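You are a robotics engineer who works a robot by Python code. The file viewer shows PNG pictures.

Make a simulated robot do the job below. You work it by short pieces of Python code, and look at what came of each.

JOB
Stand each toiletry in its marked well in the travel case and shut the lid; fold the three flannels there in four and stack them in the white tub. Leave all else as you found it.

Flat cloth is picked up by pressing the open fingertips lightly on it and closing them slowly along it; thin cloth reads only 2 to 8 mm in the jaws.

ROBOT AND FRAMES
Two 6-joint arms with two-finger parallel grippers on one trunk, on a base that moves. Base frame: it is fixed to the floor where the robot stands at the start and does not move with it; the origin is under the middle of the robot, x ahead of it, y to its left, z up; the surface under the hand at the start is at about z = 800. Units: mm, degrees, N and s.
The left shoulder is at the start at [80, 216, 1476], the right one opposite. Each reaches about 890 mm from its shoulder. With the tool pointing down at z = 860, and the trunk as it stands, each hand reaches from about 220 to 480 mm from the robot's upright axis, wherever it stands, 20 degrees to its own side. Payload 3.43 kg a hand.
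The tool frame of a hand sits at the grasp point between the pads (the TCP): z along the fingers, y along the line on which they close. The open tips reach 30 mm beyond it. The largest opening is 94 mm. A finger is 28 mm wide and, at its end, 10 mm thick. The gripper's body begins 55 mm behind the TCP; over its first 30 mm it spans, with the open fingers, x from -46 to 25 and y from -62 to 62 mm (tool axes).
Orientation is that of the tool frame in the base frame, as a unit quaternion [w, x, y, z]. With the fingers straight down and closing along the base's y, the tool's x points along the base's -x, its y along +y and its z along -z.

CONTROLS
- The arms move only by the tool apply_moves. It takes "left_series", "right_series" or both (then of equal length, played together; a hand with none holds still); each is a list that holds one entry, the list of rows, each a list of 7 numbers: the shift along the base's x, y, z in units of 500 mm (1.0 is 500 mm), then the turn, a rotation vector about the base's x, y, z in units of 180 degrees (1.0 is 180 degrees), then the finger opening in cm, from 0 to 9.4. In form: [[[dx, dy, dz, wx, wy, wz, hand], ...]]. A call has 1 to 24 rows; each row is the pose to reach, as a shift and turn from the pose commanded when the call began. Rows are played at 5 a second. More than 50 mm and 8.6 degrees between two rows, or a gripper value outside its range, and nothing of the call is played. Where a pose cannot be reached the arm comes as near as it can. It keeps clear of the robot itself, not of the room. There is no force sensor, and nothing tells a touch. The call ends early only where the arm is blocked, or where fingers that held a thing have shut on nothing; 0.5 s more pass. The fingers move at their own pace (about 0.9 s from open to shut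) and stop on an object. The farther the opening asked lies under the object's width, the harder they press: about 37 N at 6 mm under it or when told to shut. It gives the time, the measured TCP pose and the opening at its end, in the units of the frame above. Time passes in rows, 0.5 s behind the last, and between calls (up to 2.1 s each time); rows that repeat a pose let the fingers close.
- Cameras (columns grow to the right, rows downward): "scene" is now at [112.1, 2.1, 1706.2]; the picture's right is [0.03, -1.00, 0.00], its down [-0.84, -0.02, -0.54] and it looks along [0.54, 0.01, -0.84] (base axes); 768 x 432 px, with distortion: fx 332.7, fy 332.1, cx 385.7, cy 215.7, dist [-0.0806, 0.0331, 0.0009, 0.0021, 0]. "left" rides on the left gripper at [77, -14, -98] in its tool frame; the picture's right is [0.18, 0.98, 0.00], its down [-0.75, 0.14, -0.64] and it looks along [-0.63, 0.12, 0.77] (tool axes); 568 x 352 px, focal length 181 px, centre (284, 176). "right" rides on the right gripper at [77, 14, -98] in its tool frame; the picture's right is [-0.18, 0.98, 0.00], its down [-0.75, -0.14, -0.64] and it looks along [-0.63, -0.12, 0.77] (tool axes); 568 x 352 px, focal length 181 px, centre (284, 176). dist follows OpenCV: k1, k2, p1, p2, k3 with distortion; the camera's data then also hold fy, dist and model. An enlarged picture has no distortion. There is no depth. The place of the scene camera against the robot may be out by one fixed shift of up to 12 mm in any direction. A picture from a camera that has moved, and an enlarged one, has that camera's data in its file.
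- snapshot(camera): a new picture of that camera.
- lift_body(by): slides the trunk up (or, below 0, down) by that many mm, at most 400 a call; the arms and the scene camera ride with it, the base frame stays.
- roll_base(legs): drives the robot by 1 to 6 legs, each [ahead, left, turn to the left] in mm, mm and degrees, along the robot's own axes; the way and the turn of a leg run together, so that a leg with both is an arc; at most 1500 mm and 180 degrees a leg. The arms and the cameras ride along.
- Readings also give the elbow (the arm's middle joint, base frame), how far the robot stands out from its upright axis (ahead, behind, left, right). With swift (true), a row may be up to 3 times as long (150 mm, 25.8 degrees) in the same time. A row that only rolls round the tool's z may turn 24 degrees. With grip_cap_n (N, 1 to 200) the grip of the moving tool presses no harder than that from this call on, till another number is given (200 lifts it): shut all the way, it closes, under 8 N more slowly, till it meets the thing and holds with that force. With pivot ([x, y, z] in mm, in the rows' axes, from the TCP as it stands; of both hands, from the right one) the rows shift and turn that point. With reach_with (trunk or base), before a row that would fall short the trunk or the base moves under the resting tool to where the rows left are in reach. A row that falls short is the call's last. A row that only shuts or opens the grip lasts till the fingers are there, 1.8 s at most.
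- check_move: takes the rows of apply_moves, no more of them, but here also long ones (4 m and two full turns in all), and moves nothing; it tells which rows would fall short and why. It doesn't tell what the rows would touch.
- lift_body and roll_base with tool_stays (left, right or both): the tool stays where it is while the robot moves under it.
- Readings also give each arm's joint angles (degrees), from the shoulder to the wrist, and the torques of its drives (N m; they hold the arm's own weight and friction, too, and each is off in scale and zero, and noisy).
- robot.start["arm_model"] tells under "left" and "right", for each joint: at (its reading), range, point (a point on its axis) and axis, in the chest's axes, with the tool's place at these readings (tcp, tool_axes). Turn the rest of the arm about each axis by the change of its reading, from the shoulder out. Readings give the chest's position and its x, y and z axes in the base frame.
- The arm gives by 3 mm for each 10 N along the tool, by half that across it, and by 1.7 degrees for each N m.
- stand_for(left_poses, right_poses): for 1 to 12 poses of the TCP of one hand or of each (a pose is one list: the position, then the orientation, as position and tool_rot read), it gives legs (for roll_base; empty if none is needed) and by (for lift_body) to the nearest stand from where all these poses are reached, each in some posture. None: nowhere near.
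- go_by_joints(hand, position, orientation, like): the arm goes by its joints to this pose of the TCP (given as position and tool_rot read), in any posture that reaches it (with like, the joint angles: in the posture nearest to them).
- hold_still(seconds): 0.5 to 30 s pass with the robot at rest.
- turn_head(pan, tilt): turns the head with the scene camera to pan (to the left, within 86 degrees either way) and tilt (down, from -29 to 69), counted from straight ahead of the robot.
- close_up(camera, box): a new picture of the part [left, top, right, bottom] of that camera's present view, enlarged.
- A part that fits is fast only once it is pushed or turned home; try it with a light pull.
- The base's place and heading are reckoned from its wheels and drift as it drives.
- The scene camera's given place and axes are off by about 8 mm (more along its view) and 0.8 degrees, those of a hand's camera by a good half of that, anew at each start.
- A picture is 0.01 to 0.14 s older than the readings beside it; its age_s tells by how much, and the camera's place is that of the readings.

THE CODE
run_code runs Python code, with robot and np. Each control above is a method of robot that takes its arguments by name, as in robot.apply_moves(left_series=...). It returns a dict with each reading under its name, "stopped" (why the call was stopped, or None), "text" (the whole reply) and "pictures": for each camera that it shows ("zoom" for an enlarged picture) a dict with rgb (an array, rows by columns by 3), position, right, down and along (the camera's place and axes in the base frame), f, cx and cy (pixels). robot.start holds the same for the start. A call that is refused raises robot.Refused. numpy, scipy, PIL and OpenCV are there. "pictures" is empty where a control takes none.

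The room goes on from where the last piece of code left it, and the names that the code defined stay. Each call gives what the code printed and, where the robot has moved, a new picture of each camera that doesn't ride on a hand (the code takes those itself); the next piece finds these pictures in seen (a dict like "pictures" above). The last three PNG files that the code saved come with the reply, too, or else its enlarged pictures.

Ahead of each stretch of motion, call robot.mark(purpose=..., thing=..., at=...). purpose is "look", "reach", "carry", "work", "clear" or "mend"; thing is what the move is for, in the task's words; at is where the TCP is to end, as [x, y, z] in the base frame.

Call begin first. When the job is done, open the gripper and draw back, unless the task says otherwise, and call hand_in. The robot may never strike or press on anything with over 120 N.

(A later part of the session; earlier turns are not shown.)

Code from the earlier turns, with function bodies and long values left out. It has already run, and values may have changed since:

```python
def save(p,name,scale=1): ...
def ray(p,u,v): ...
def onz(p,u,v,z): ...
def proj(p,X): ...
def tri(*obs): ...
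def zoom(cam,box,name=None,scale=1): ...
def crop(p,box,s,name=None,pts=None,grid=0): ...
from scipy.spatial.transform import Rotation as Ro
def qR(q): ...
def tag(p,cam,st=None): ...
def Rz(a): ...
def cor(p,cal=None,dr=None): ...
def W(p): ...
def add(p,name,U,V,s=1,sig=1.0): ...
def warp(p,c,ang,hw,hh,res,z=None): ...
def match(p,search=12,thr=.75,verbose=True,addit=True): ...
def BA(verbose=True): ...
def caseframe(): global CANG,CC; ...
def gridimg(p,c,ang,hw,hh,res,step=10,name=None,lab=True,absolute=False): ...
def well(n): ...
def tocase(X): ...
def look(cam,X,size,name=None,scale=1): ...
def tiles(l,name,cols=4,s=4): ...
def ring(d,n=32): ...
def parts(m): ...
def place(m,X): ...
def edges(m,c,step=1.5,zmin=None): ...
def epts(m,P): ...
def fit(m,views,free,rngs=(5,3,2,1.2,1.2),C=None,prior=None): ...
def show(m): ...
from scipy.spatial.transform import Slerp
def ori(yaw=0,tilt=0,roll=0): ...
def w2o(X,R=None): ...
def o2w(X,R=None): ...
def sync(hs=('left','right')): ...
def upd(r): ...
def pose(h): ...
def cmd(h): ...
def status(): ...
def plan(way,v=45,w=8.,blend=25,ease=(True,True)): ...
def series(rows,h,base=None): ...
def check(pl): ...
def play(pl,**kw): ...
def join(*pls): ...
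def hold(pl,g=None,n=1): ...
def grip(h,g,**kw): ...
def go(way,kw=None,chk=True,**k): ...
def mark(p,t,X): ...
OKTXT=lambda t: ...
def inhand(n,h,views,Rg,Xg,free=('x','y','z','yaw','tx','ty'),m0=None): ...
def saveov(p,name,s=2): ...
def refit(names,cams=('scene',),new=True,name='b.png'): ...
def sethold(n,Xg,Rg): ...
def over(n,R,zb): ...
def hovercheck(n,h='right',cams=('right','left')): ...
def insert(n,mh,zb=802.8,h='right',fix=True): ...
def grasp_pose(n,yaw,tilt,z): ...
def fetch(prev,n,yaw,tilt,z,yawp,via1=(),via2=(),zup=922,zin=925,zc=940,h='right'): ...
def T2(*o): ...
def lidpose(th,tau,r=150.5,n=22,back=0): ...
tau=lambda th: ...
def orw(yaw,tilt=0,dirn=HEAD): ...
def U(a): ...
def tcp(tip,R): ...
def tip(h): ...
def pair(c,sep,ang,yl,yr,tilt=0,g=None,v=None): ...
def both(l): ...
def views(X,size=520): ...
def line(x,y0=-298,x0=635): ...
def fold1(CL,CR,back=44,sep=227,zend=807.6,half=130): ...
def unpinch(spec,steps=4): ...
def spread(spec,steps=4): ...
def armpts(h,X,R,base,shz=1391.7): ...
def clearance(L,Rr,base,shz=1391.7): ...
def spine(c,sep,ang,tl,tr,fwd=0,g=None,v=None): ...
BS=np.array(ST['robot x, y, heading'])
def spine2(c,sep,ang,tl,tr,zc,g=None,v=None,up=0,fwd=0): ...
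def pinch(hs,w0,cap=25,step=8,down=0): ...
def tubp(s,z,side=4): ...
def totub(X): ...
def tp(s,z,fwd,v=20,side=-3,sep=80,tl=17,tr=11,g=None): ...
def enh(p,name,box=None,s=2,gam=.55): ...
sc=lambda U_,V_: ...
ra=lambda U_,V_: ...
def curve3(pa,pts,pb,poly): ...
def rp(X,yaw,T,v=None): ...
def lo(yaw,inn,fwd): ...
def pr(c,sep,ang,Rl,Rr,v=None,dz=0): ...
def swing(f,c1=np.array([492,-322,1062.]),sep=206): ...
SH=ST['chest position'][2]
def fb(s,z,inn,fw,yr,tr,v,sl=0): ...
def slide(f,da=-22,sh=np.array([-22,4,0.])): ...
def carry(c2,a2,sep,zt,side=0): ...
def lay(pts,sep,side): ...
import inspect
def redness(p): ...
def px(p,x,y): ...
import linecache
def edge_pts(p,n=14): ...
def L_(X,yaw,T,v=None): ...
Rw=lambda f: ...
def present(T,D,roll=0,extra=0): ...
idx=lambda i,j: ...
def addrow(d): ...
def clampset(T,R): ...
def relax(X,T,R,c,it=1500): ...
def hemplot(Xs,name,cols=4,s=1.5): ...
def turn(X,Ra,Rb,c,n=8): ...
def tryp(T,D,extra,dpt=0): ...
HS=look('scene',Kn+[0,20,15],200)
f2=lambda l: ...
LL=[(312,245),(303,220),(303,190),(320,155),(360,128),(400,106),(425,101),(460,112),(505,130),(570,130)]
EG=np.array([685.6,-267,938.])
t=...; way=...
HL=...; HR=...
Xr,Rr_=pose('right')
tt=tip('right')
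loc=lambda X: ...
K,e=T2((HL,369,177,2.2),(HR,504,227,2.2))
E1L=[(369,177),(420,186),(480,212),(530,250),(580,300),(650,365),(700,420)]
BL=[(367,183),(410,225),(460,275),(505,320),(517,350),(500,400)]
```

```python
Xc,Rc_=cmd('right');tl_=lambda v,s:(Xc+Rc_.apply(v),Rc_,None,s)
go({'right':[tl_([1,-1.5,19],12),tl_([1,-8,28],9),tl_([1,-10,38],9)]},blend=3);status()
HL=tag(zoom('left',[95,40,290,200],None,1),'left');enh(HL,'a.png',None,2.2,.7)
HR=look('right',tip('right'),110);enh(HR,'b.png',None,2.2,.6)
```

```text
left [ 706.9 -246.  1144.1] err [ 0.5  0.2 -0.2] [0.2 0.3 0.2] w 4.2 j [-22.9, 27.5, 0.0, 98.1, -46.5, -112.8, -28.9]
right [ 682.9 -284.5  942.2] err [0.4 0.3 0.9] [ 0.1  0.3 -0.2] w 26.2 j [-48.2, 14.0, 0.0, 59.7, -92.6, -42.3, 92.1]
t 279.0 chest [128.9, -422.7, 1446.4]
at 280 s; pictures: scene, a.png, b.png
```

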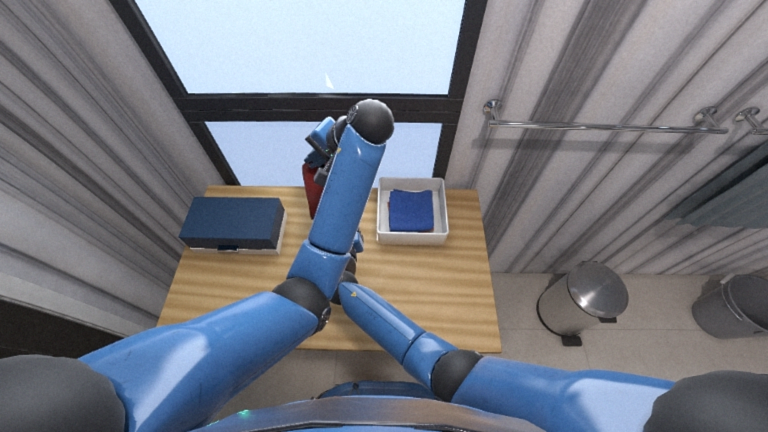

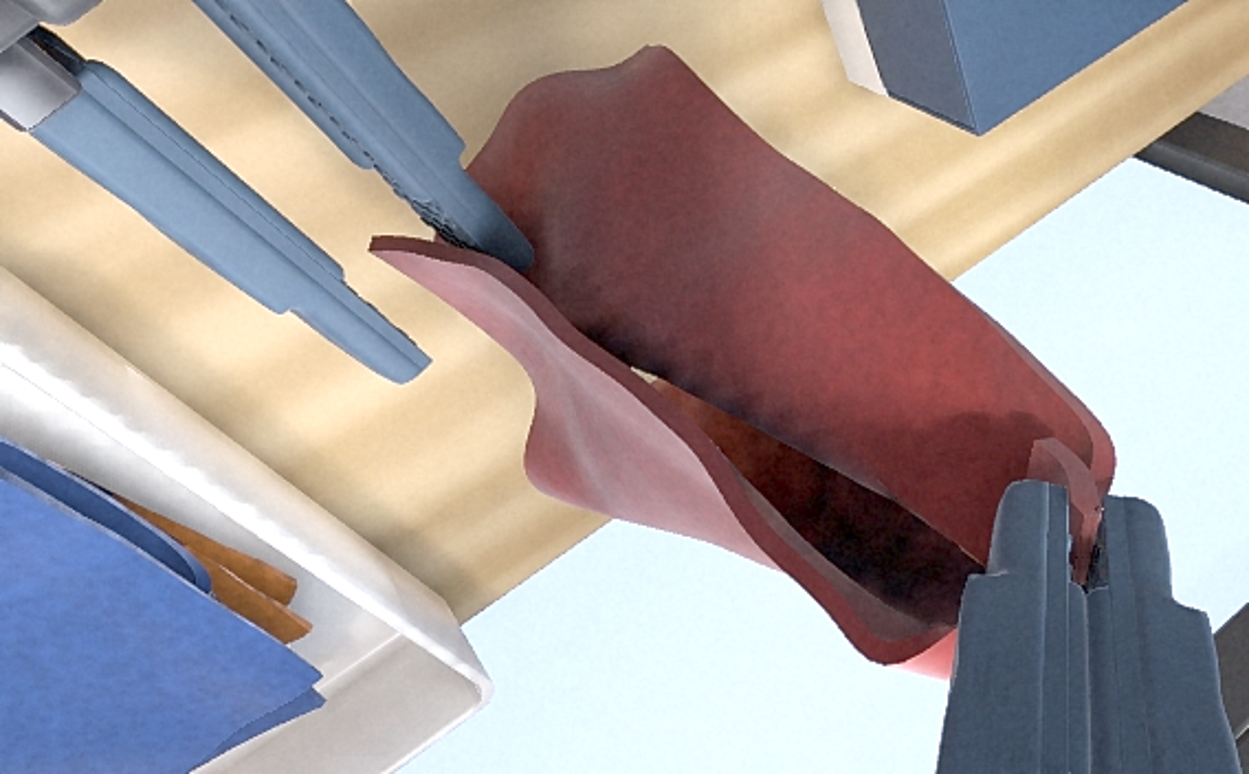

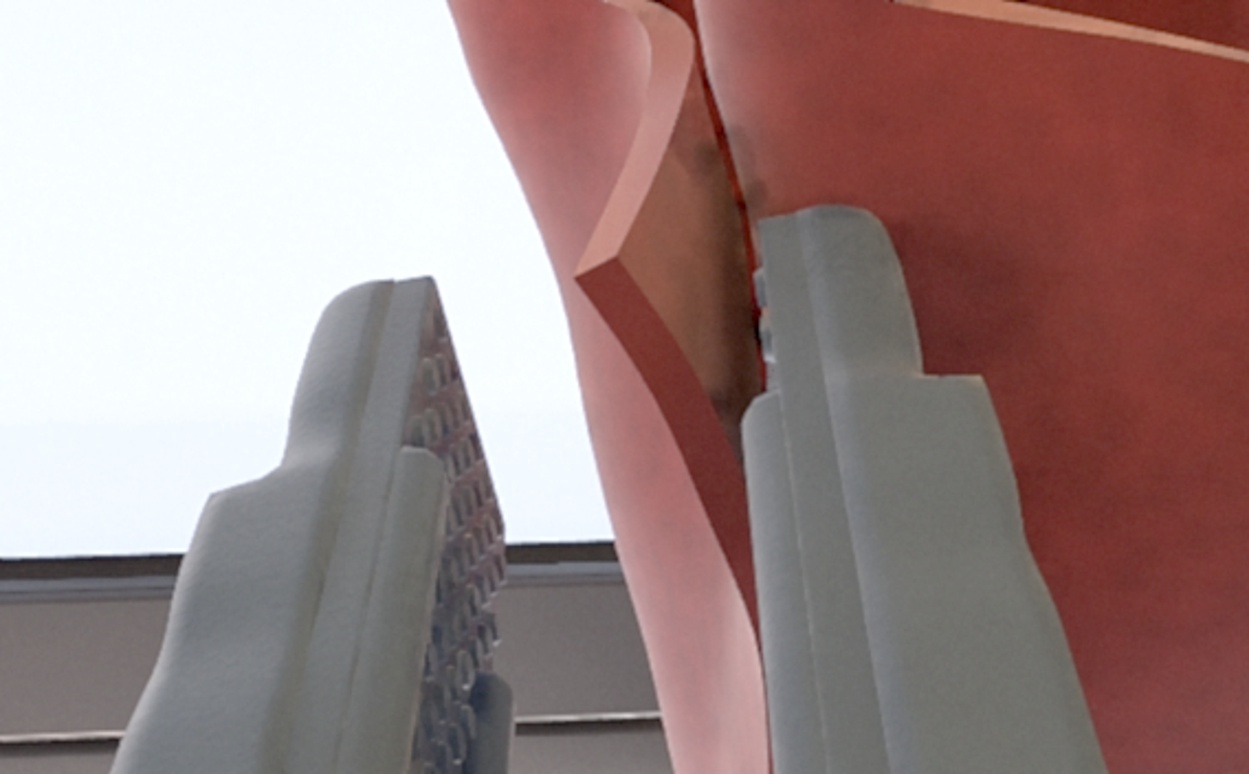

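```python
Xr,Rr_=pose('right');tt=tip('right')
K,e=T2((HL,371,244,2.2),(HR,597,268,2.2));print('K',K.round(1),e,loc(K))
E1L=[(371,244),(420,245),(470,257),(520,287),(570,335),(620,372),(680,425)]
for q in curve3(HR,f2([(645,335),(690,410),(725,490),(750,570)]),HL,f2(E1L)): print('E1',q,loc(q[0]))
# the outer fingertip's upper inner corner as a check on the left camera
c_=tt+Rr_.apply([-12,-13,0]);print(proj(W(HL),c_)*2.2,proj(W(HR),tt+Rr_.apply([12,-13,0]))*2.2,proj(W(HR),tt+Rr_.apply([12,13,0]))*2.2)
```

```text
K [ 700.1 -284.1  921.8] [0.6, 0.6] [17.1  1.2 -9.5]
E1 (array([ 699.5, -281. ,  927.2]), 0.0) [ 11.3   3.4 -10.7]
E1 (array([ 699.4, -277.2,  933.6]), 0.0) [  4.3   5.9 -11.4]
E1 (array([ 698.7, -274.3,  940.5]), 0.0) [ -2.8   7.5 -12.9]
E1 (array([ 698.5, -271.8,  948. ]), 0.0) [-10.6   8.6 -14.1]
[[426.41030852 356.88914445]] [[452.01904999 295.10501838]] [[757.64306875 244.79082686]]
at 280 s; pictures: none, as the robot has not moved
```

```python
Xc,Rc_=cmd('right')
pl=plan({'right':[tl_([2.5,1,14],9)]},ease=(False,True));play(pl);
HL=tag(zoom('left',[95,40,290,200],None,1),'left');enh(HL,'a.png',None,2.2,.7)
HR=look('right',tip('right'),110);enh(HR,'b.png',None,2.2,.6);status()
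```

```text
left [ 707.  -246.1 1144. ] err [ 0.6  0.1 -0.3] [0.2 0.3 0.2] w 4.2 j [-22.9, 27.5, 0.0, 98.1, -46.5, -112.8, -28.9]
right [ 695.7 -281.8  936.9] err [0.  0.6 0.6] [ 0.1  0.2 -0.2] w 26.2 j [-47.1, 16.6, 0.0, 54.9, -95.5, -41.4, 95.6]
t 281.3 chest [129.0, -422.8, 1446.4]
at 282 s; pictures: scene, a.png, b.png
```

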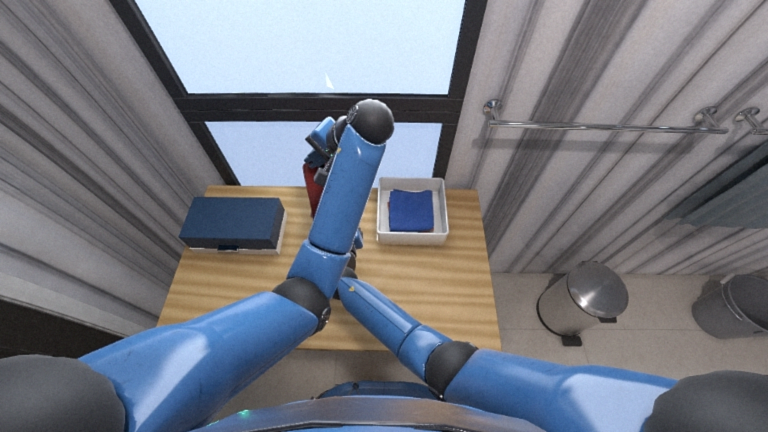

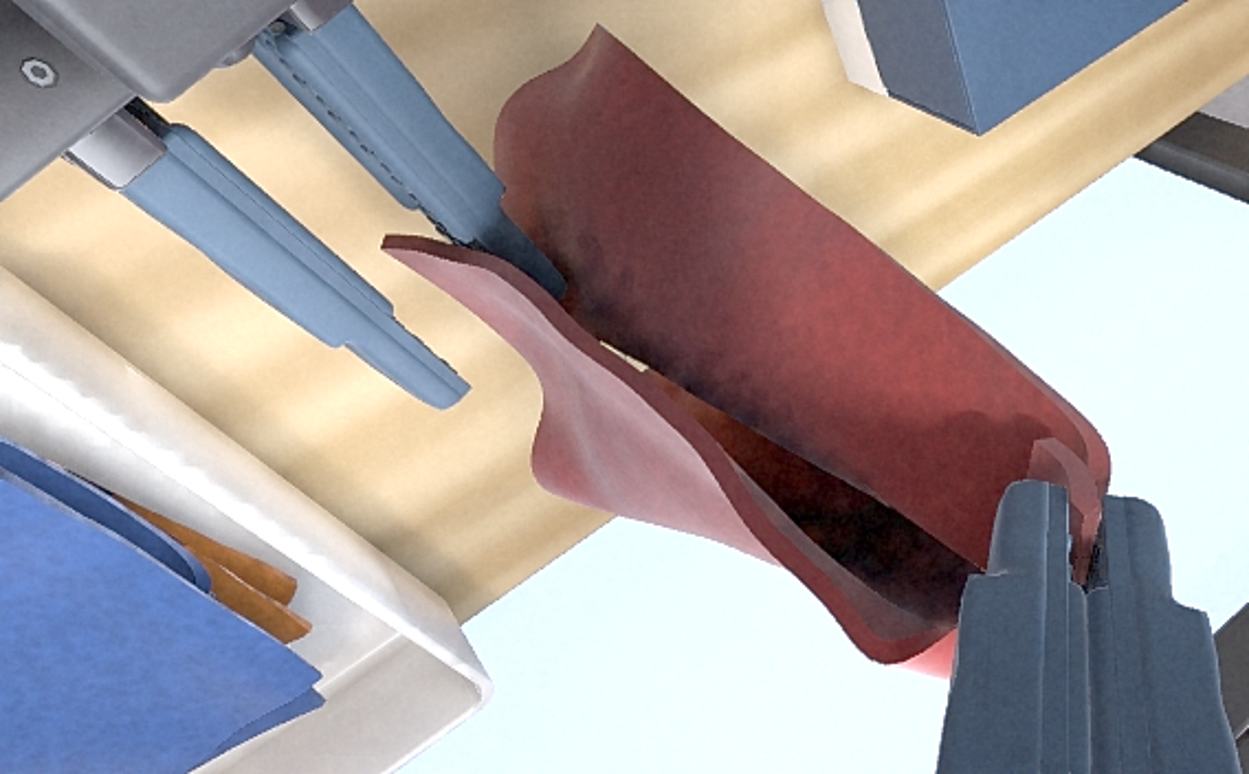

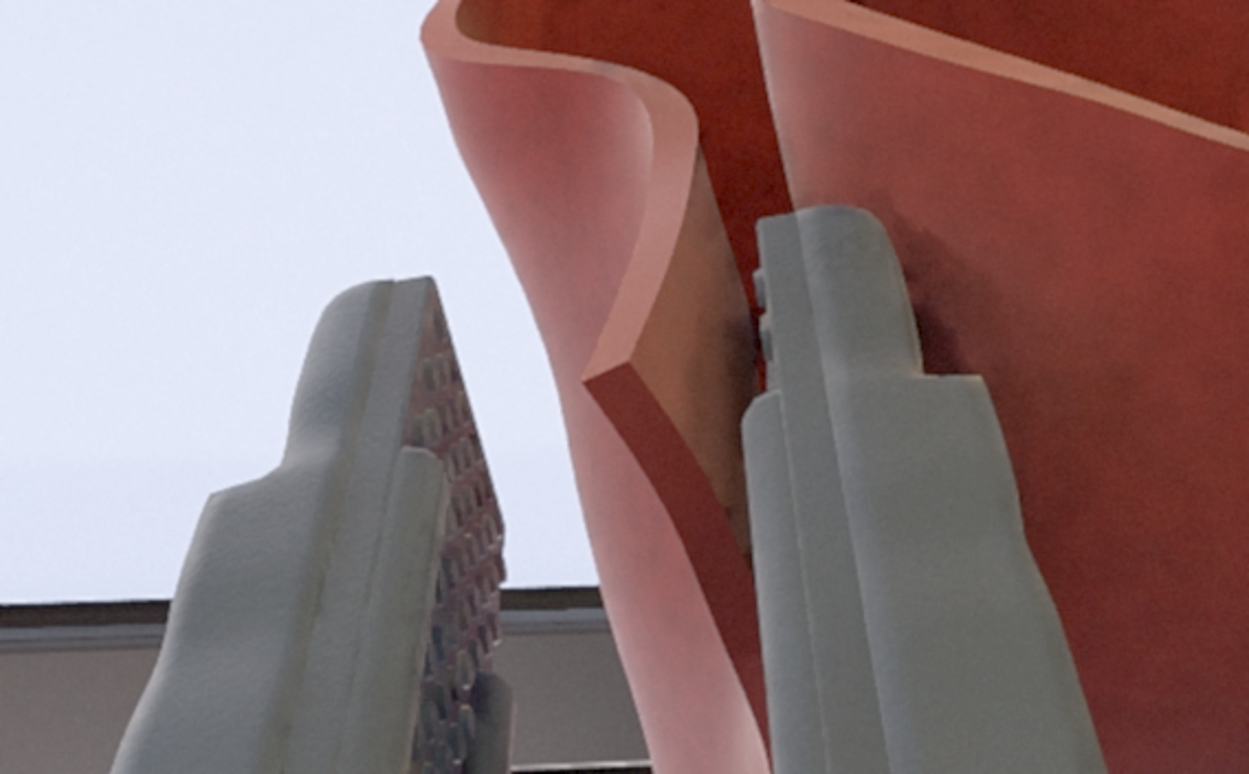

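```python
Xr,Rr_=pose('right');tt=tip('right')
K,e=T2((HL,384,242,2.2),(HR,606,371,2.2));print('K',K.round(1),e,loc(K))
pl={'right':[cmd('right')+(0.,)]};play(pl,grip_cap_n=25);status()
HL=tag(zoom('left',[95,40,290,200],None,1),'left');enh(HL,'a.png',None,2.2,.7)
HR=look('right',tip('right'),110);enh(HR,'b.png',None,2.2,.6)
print(np.linalg.norm(tip('left')-tip('right')))
```

```text
K [ 701.6 -281.8  920.6] [1.0, 1.0] [ 14.9   2.1 -21.4]
left [ 706.9 -246.1 1144.1] err [ 0.5  0.1 -0.2] [0.2 0.3 0.2] w 4.2 j [-22.9, 27.5, 0.0, 98.1, -46.5, -112.8, -28.9]
right [ 695.9 -281.7  936.5] err [0.2 0.7 0.2] [ 0.1 -0.1 -0.3] w 7.0 j [-47.1, 16.8, 0.0, 54.3, -96.6, -41.6, 96.6]
t 284.6 chest [128.9, -422.8, 1446.4]
197.1660615006961
at 285 s; pictures: scene, a.png, b.png
```

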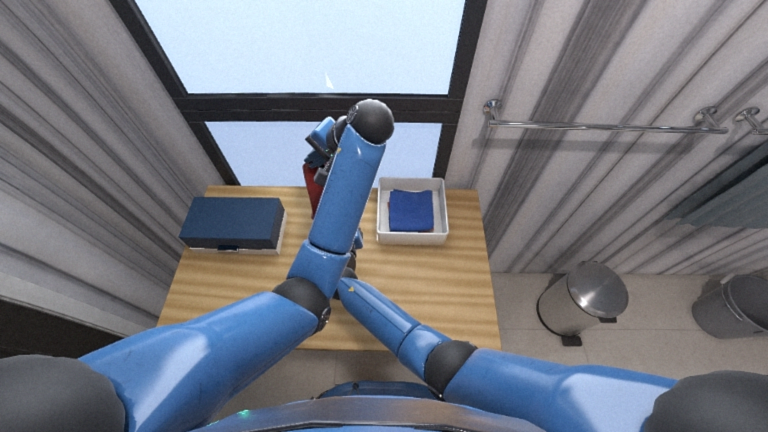

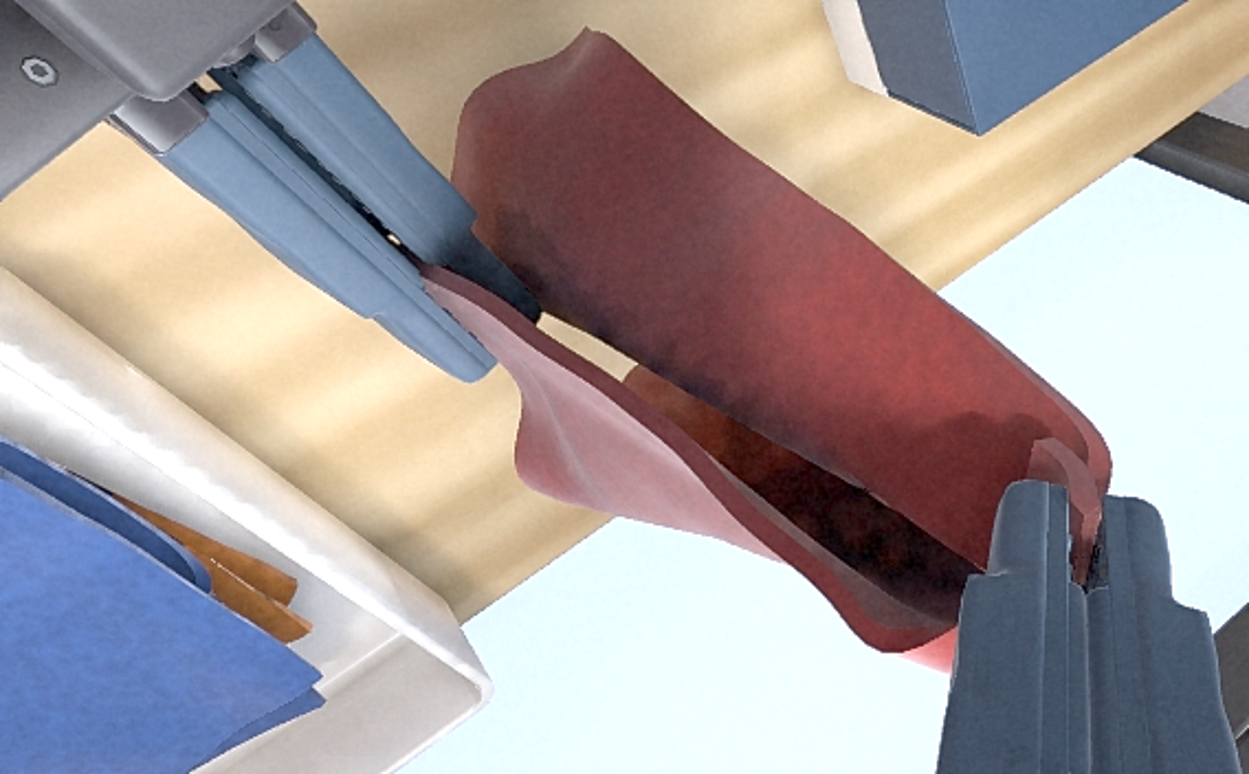

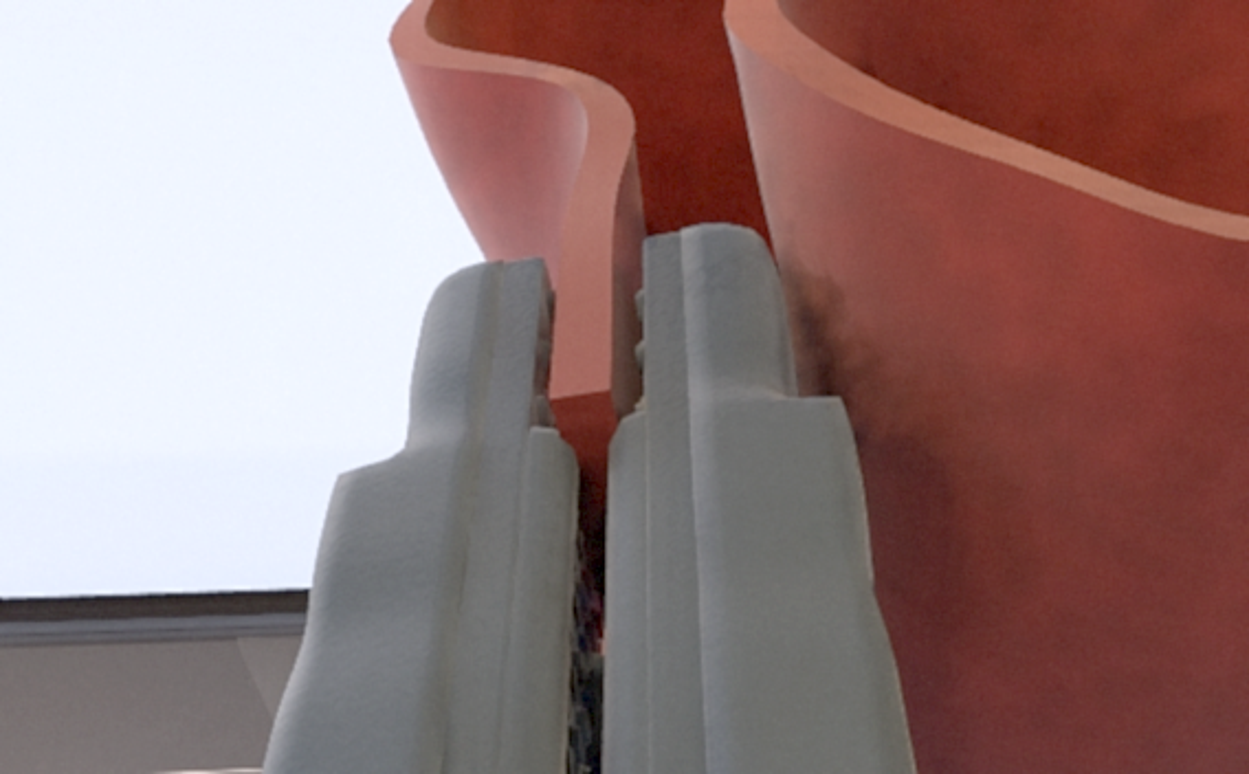

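```python
tl0,tr0=cmd('left')[0]+cmd('left')[1].apply([0,0,30]),cmd('right')[0]+cmd('right')[1].apply([0,0,30]);RL0,RR0=cmd('left')[1],cmd('right')[1]
inner=lambda T,R:T+R.apply([-14,0,0])
print(np.linalg.norm(inner(tl0,RL0)-inner(tr0,RR0)))
AH=-3.;eH,nH=U(AH+90),U(AH)
def lo2(yaw,inn,fwd,ang): return Ro.from_rotvec(np.radians(fwd)*U(ang-90))*ori(yaw,inn)
def swingR(fw,cH=np.array([500,-322,1048.]),bump=8):
    RL1=lo2(AH-90,4,fw,AH);RR1=lo2(AH+90,4,fw,AH)
    tl1=cH+112.5*eH+[0,0,-8];tr1=cH-112.5*eH+[0,0,8]
    il0,ir0,il1,ir1=inner(tl0,RL0),inner(tr0,RR0),inner(tl1,RL1),inner(tr1,RR1)
    d0,d1=il0-ir0,il1-ir1;s0,s1=np.linalg.norm(d0),np.linalg.norm(d1);d0/=s0;d1/=s1;om=np.arccos(d0@d1);out=[]
    for f in(.15,.3,.45,.6,.75,.88,1):
        g=f**1.25;d=(np.sin((1-g)*om)*d0+np.sin(g*om)*d1)/np.sin(om);s=s0+(s1-s0)*f**2
        c=(il0+ir0)/2*(1-f)+(il1+ir1)/2*f+[0,0,16*np.sin(np.pi*f)]
        Rl=Ro.from_rotvec(np.radians(bump*np.sin(np.pi*f))*U(-90+62*(1-f)))*Slerp([0,1],Ro.concatenate([RL0,RL1]))(min(1,f*1.12))
        Rr=Slerp([0,1],Ro.concatenate([RR0,RR1]))(f**.85)
        out.append(((tcp(c+d*s/2-Rl.apply([-14,0,0]),Rl),Rl,None),(tcp(c-d*s/2-Rr.apply([-14,0,0]),Rr),Rr,None)))
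    return out,s0,s1
for fw in(22,26,30):
    way,s0,s1=swingR(fw);pl=plan(both(way),v=26,w=7);t=check(pl);print(fw,round(s0),round(s1),len(pl['left']),t[:500])
    for w_ in way: print('   ',(w_[0][0]+w_[0][1].apply([0,0,30])).round(),(w_[1][0]+w_[1][1].apply([0,0,30])).round(),clearance(*w_,BS,SH))
    if OKTXT(t):break
```

```text
182.13636289124938
22 182 198 15 every row is in reach
    [ 683. -224. 1129.] [ 689. -303.  945.] {'gap': 38, 'D': (444, 564), 'j5': (111, 36)}
    [ 652. -217. 1130.] [ 654. -331.  962.] {'gap': 41, 'D': (387, 501), 'j5': (110, 44)}
    [ 621. -210. 1124.] [ 619. -359.  980.] {'gap': 69, 'D': (339, 446), 'j5': (108, 58)}
    [ 590. -204. 1110.] [ 584. -385.  999.] {'gap': 102, 'D': (304, 399), 'j5': (107, 73)}
    [ 559. -202. 1089.] [ 550. -408. 1019.] {'gap': 130, 'D': (288, 361), 'j5': (107, 88)}
    [ 533. -204. 1065.] [ 521. -424. 1038.] {'gap': 141, 'D': (290, 334), 'j5': (109, 102)}
    [ 506. -210. 1040.] [ 494. -434. 1056.] {'gap': 138, 'D': (291, 316), 'j5': (107, 114)}
at 285 s; pictures: scene
```

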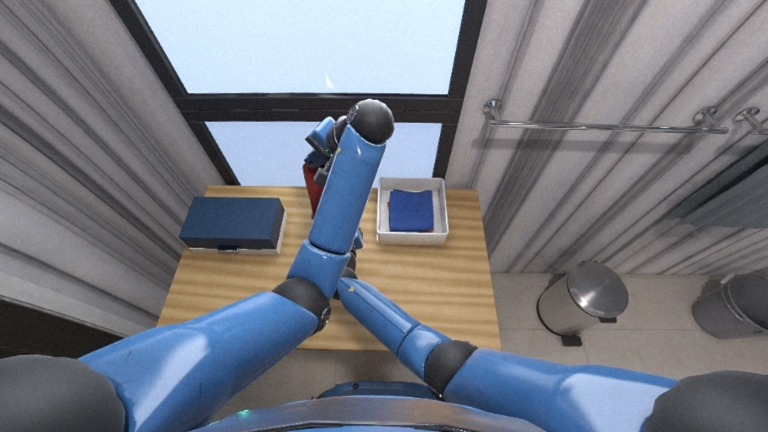

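```python
src=inspect.getsource(swingR).replace('f**1.25','f**1.4').replace('16*np.sin','24*np.sin');exec(src)
way,s0,s1=swingR(25,bump=10);pl=plan(both(way),v=24,w=6.5);t=check(pl);print(len(pl['left']),t[:400],[clearance(*w_,BS,SH) for w_ in way])
if OKTXT(t):
    mark('work','red flannel',way[-1][1][0]);play(pl);status();P3=views([500,-322,930],520)
```

```text
16 every row is in reach [{'gap': 34, 'D': (442, 565), 'j5': (111, 37)}, {'gap': 33, 'D': (383, 502), 'j5': (109, 45)}, {'gap': 60, 'D': (331, 447), 'j5': (106, 57)}, {'gap': 95, 'D': (293, 400), 'j5': (104, 72)}, {'gap': 127, 'D': (276, 360), 'j5': (103, 86)}, {'gap': 140, 'D': (280, 332), 'j5': (105, 99)}, {'gap': 138, 'D': (286, 313), 'j5': (103, 111)}]
left [ 493.6 -207.4 1067.3] err [ 0.2 -0.5  0.2] [0.  0.2 0.2] w 4.2 j [1.7, -15.8, 0.0, 143.6, 7.1, -103.6, -94.9]
right [ 480.9 -435.7 1083.6] err [-0.5  0.1  0.5] [-0.1 -0.2  0. ] w 6.7 j [-44.9, -6.0, 0.0, 138.4, -17.8, -111.7, -49.9]
t 288.4 chest [128.6, -422.8, 1446.4]
at 290 s; pictures: scene, a.png, b.png, c.png
```

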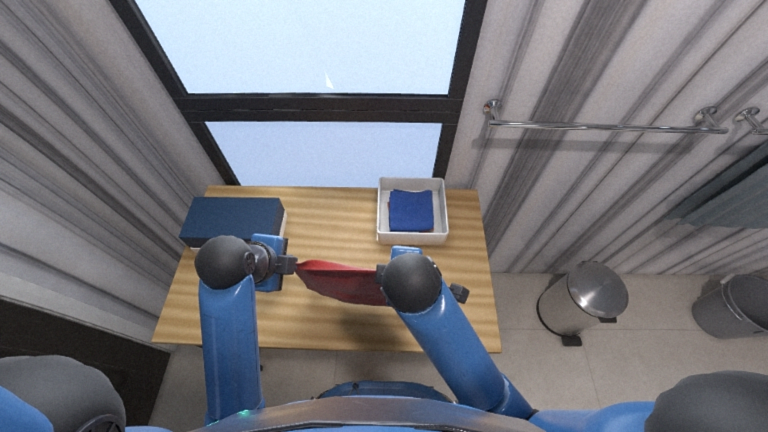

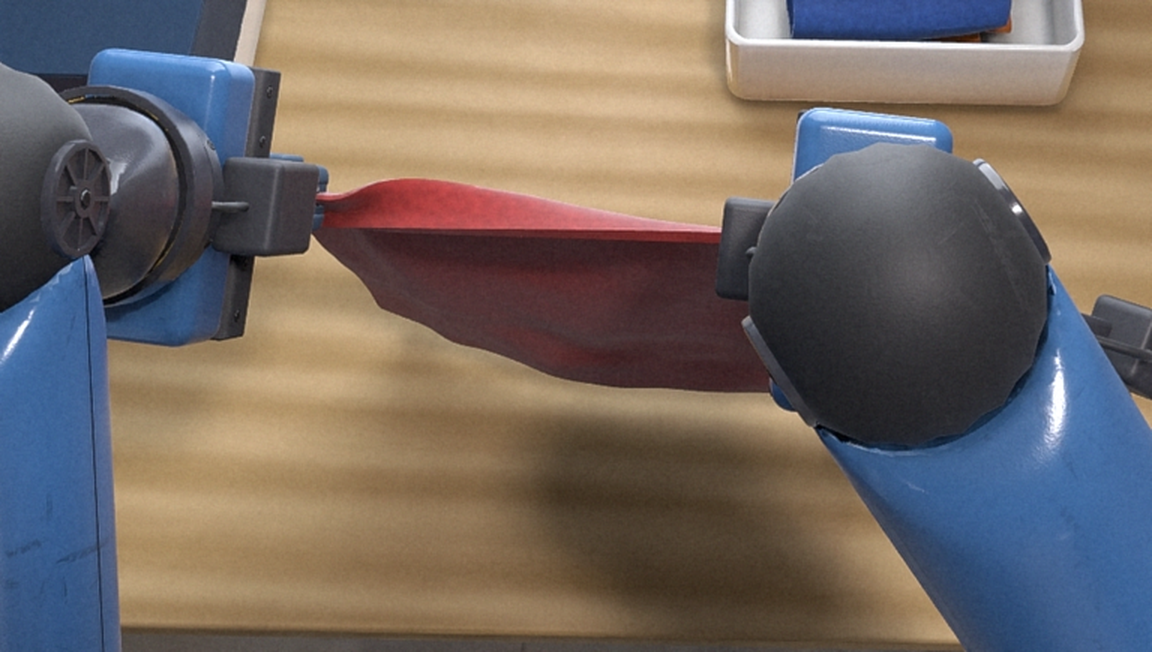

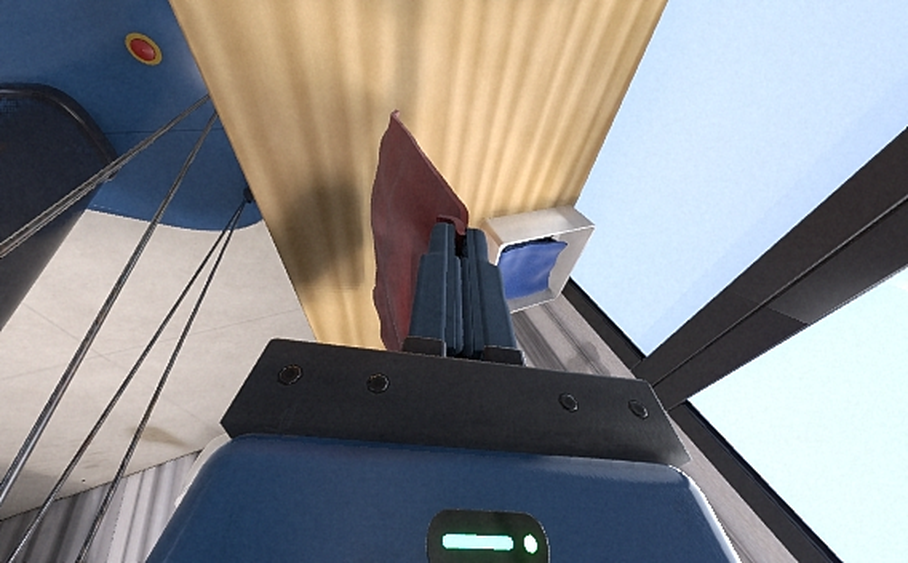

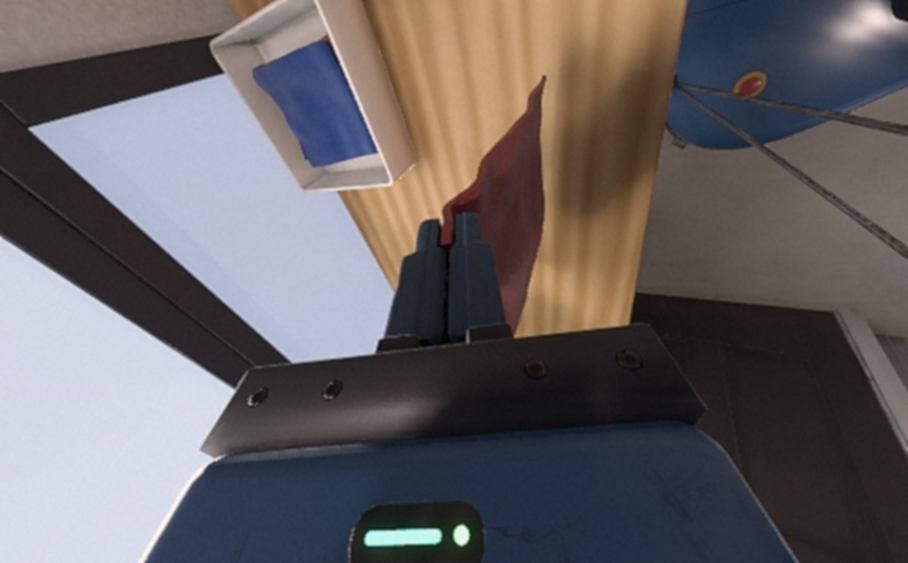

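```python
print('left low',T2((P3[0],380,308,1.5),(P3[1],396,111,1.6)))
print('right low',T2((P3[2],545,76,1.6),(P3[1],385,345,1.6)), [onz(W(P3[2]),545/1.6,76/1.6,z).round() for z in(810,820,830)])
print(tip('left'),tip('right'))
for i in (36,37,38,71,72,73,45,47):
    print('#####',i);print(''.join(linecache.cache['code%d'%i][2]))
```

```text
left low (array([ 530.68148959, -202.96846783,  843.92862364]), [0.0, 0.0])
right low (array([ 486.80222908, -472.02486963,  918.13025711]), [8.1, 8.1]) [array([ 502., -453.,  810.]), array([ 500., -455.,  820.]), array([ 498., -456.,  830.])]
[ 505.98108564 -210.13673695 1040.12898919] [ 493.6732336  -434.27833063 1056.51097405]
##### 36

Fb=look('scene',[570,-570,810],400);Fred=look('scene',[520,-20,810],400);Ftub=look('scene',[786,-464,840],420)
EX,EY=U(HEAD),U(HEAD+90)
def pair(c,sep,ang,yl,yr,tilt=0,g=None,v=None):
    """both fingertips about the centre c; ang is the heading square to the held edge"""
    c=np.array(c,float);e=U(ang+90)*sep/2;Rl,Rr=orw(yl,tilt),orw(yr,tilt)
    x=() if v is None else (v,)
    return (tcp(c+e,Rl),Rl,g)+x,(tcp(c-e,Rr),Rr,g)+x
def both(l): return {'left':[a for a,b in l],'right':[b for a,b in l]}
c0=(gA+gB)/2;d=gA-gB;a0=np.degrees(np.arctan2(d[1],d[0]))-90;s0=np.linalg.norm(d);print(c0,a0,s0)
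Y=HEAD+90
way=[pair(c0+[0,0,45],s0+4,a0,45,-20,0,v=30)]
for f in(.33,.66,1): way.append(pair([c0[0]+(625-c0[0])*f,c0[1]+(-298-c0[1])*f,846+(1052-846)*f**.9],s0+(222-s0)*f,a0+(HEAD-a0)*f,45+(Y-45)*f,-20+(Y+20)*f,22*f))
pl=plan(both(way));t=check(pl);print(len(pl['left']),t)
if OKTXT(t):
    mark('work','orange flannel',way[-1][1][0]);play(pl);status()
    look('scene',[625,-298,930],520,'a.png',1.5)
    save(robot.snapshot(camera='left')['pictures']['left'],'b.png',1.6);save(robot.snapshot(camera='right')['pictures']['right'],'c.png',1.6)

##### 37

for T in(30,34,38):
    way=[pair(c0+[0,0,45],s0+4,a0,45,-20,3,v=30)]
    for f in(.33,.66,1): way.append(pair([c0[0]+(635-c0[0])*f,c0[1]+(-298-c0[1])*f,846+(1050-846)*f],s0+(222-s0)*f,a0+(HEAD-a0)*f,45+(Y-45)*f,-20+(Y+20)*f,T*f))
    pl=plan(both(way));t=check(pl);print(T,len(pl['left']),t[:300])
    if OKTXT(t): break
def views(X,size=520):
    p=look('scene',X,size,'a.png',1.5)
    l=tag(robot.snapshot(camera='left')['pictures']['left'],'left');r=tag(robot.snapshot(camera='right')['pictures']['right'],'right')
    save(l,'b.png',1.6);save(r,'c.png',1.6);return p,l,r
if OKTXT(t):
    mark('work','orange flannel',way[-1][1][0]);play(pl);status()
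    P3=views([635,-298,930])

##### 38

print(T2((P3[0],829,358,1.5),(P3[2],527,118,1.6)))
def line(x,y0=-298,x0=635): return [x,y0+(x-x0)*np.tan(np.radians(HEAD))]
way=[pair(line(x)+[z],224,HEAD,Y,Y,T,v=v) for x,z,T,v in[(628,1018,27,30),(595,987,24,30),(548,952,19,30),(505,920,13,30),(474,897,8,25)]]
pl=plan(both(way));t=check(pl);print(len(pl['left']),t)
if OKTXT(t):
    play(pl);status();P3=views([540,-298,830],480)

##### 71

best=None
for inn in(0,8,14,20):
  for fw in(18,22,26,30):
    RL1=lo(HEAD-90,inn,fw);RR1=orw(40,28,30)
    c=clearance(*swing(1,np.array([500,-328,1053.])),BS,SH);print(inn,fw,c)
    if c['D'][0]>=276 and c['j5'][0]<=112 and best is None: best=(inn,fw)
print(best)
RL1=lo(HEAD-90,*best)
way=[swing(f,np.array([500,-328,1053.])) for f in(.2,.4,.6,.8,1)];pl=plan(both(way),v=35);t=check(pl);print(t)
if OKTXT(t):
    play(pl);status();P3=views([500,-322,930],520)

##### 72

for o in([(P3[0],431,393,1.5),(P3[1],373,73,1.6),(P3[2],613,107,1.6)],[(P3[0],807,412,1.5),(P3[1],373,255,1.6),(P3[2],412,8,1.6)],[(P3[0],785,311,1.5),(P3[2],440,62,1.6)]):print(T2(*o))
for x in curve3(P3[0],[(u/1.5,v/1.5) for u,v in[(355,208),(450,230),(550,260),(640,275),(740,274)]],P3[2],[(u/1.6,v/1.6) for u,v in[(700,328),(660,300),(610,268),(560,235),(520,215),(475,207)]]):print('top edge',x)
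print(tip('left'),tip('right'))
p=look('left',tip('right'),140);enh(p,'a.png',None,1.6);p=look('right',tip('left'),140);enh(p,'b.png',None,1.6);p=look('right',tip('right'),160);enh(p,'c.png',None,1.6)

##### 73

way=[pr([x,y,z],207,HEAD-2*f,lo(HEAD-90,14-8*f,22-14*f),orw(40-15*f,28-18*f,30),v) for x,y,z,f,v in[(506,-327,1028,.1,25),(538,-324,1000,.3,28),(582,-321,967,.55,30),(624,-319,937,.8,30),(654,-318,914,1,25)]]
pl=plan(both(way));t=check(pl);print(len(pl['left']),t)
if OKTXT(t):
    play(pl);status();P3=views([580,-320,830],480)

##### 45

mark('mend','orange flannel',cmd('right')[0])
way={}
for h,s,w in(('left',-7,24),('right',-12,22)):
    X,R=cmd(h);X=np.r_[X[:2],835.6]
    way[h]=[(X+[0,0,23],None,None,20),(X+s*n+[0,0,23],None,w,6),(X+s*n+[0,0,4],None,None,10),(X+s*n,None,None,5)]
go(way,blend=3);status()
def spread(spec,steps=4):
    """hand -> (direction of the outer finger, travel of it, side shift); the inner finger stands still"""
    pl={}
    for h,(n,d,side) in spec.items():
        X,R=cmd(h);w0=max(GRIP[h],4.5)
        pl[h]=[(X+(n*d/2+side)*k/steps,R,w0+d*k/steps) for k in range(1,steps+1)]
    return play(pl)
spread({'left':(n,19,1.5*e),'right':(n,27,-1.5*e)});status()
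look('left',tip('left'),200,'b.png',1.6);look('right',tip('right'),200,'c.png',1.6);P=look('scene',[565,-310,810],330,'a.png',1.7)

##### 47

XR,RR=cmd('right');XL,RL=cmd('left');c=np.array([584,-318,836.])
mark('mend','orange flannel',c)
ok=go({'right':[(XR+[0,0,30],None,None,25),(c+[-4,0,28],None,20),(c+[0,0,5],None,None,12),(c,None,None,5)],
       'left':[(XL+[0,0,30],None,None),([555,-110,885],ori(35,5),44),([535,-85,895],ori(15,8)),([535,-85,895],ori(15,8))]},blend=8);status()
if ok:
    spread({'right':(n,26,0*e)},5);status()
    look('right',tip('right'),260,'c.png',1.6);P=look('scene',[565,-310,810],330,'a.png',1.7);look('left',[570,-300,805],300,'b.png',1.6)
at 290 s; pictures: none, as the robot has not moved
```

```python
def hang2(x,y,z,fw,dl,v,sep=225,inn=3):
    Rl,Rr=lo2(AH-90,inn,fw,AH),lo2(AH+90,inn,fw,AH);c=np.array([x,y,z],float)
    return (tcp(c+sep/2*eH+dl[0]*nH+[0,0,dl[1]],Rl),Rl,None,v),(tcp(c-sep/2*eH,Rr),Rr,None,v)
way=[hang2(501,-322,1032,23,(-6,-32),20),hang2(531,-324,1001,19,(-9,-30),26),hang2(574,-326,967,14,(-11,-27),30),hang2(616,-328,936,9,(-10,-25),30),hang2(645,-330,912,4,(-7,-25),24)]
pl=plan(both(way));t=check(pl);print(len(pl['left']),t,[clearance(*w_,BS,SH) for w_ in way])
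if OKTXT(t):
    mark('work','red flannel',way[-1][1][0]);play(pl);status();P3=views([575,-325,830],480)
```

```text
11 every row is in reach [{'gap': 134, 'D': (313, 332), 'j5': (97, 109)}, {'gap': 134, 'D': (359, 372), 'j5': (97, 106)}, {'gap': 134, 'D': (420, 428), 'j5': (98, 103)}, {'gap': 133, 'D': (484, 486), 'j5': (98, 101)}, {'gap': 133, 'D': (539, 534), 'j5': (97, 99)}]
left [ 642.2 -215.9  917.4] err [ 0.3 -0.3  0.5] [ 0.1 -0.1  0. ] w 4.2 j [-2.6, 11.8, 0.0, 88.8, 3.1, -96.8, -92.8]
right [ 636.8 -443.2  942.3] err [-0.2  0.6  0.4] [-0.1  0.  -0. ] w 6.6 j [-21.8, 14.3, 0.0, 89.9, 0.6, -99.4, -62.4]
t 294.8 chest [128.8, -422.8, 1446.4]
at 295 s; pictures: scene, a.png, b.png, c.png
```

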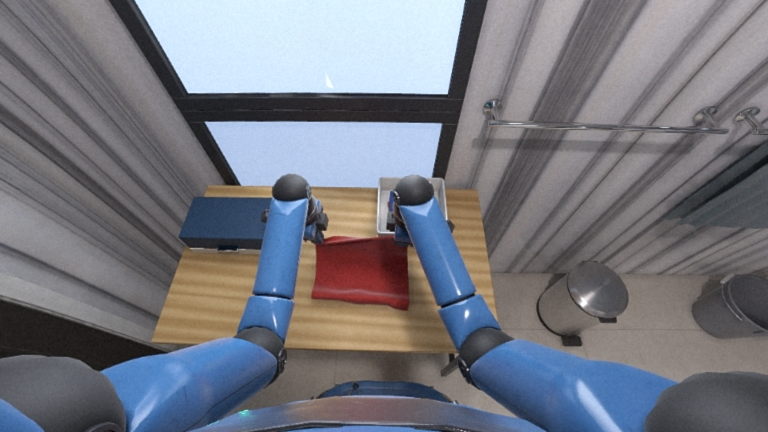

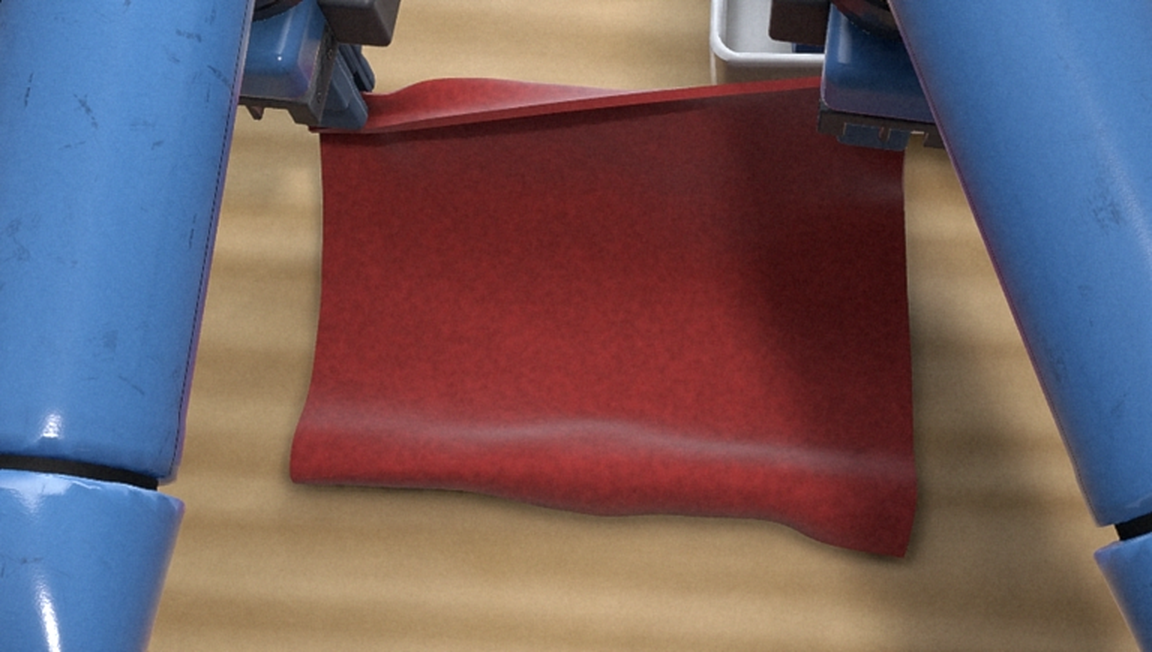

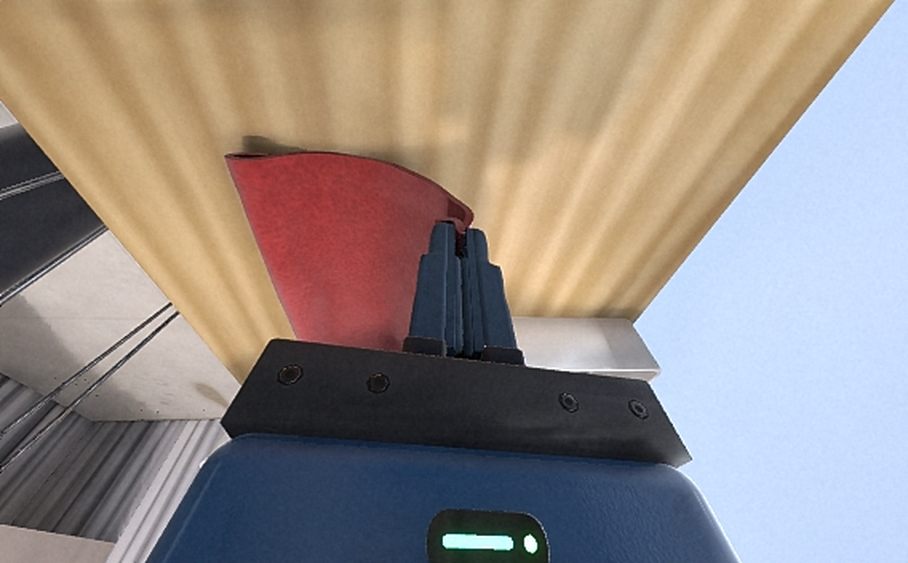

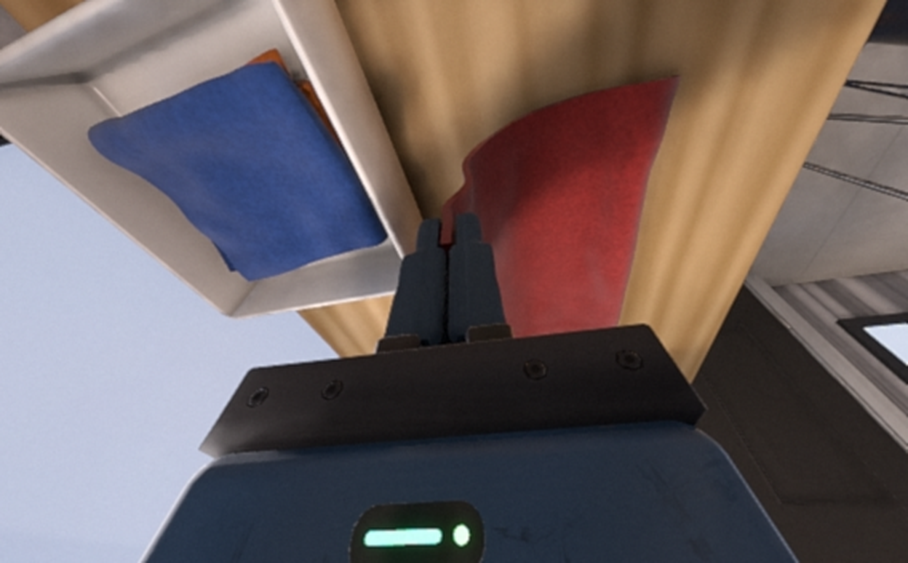

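```python
Pl=look('left',[525,-205,810],170);enh(Pl,'a.png',None,2.2,.7)
Pr=look('right',[510,-400,810],260);enh(Pr,'b.png',None,2.2,.7)
gridimg(W(P3[0]),np.array([560,-330,804.]),0,160,100,.27,20,'c.png',absolute=True)
```

```text
at 295 s; pictures: a.png, b.png, c.png
```

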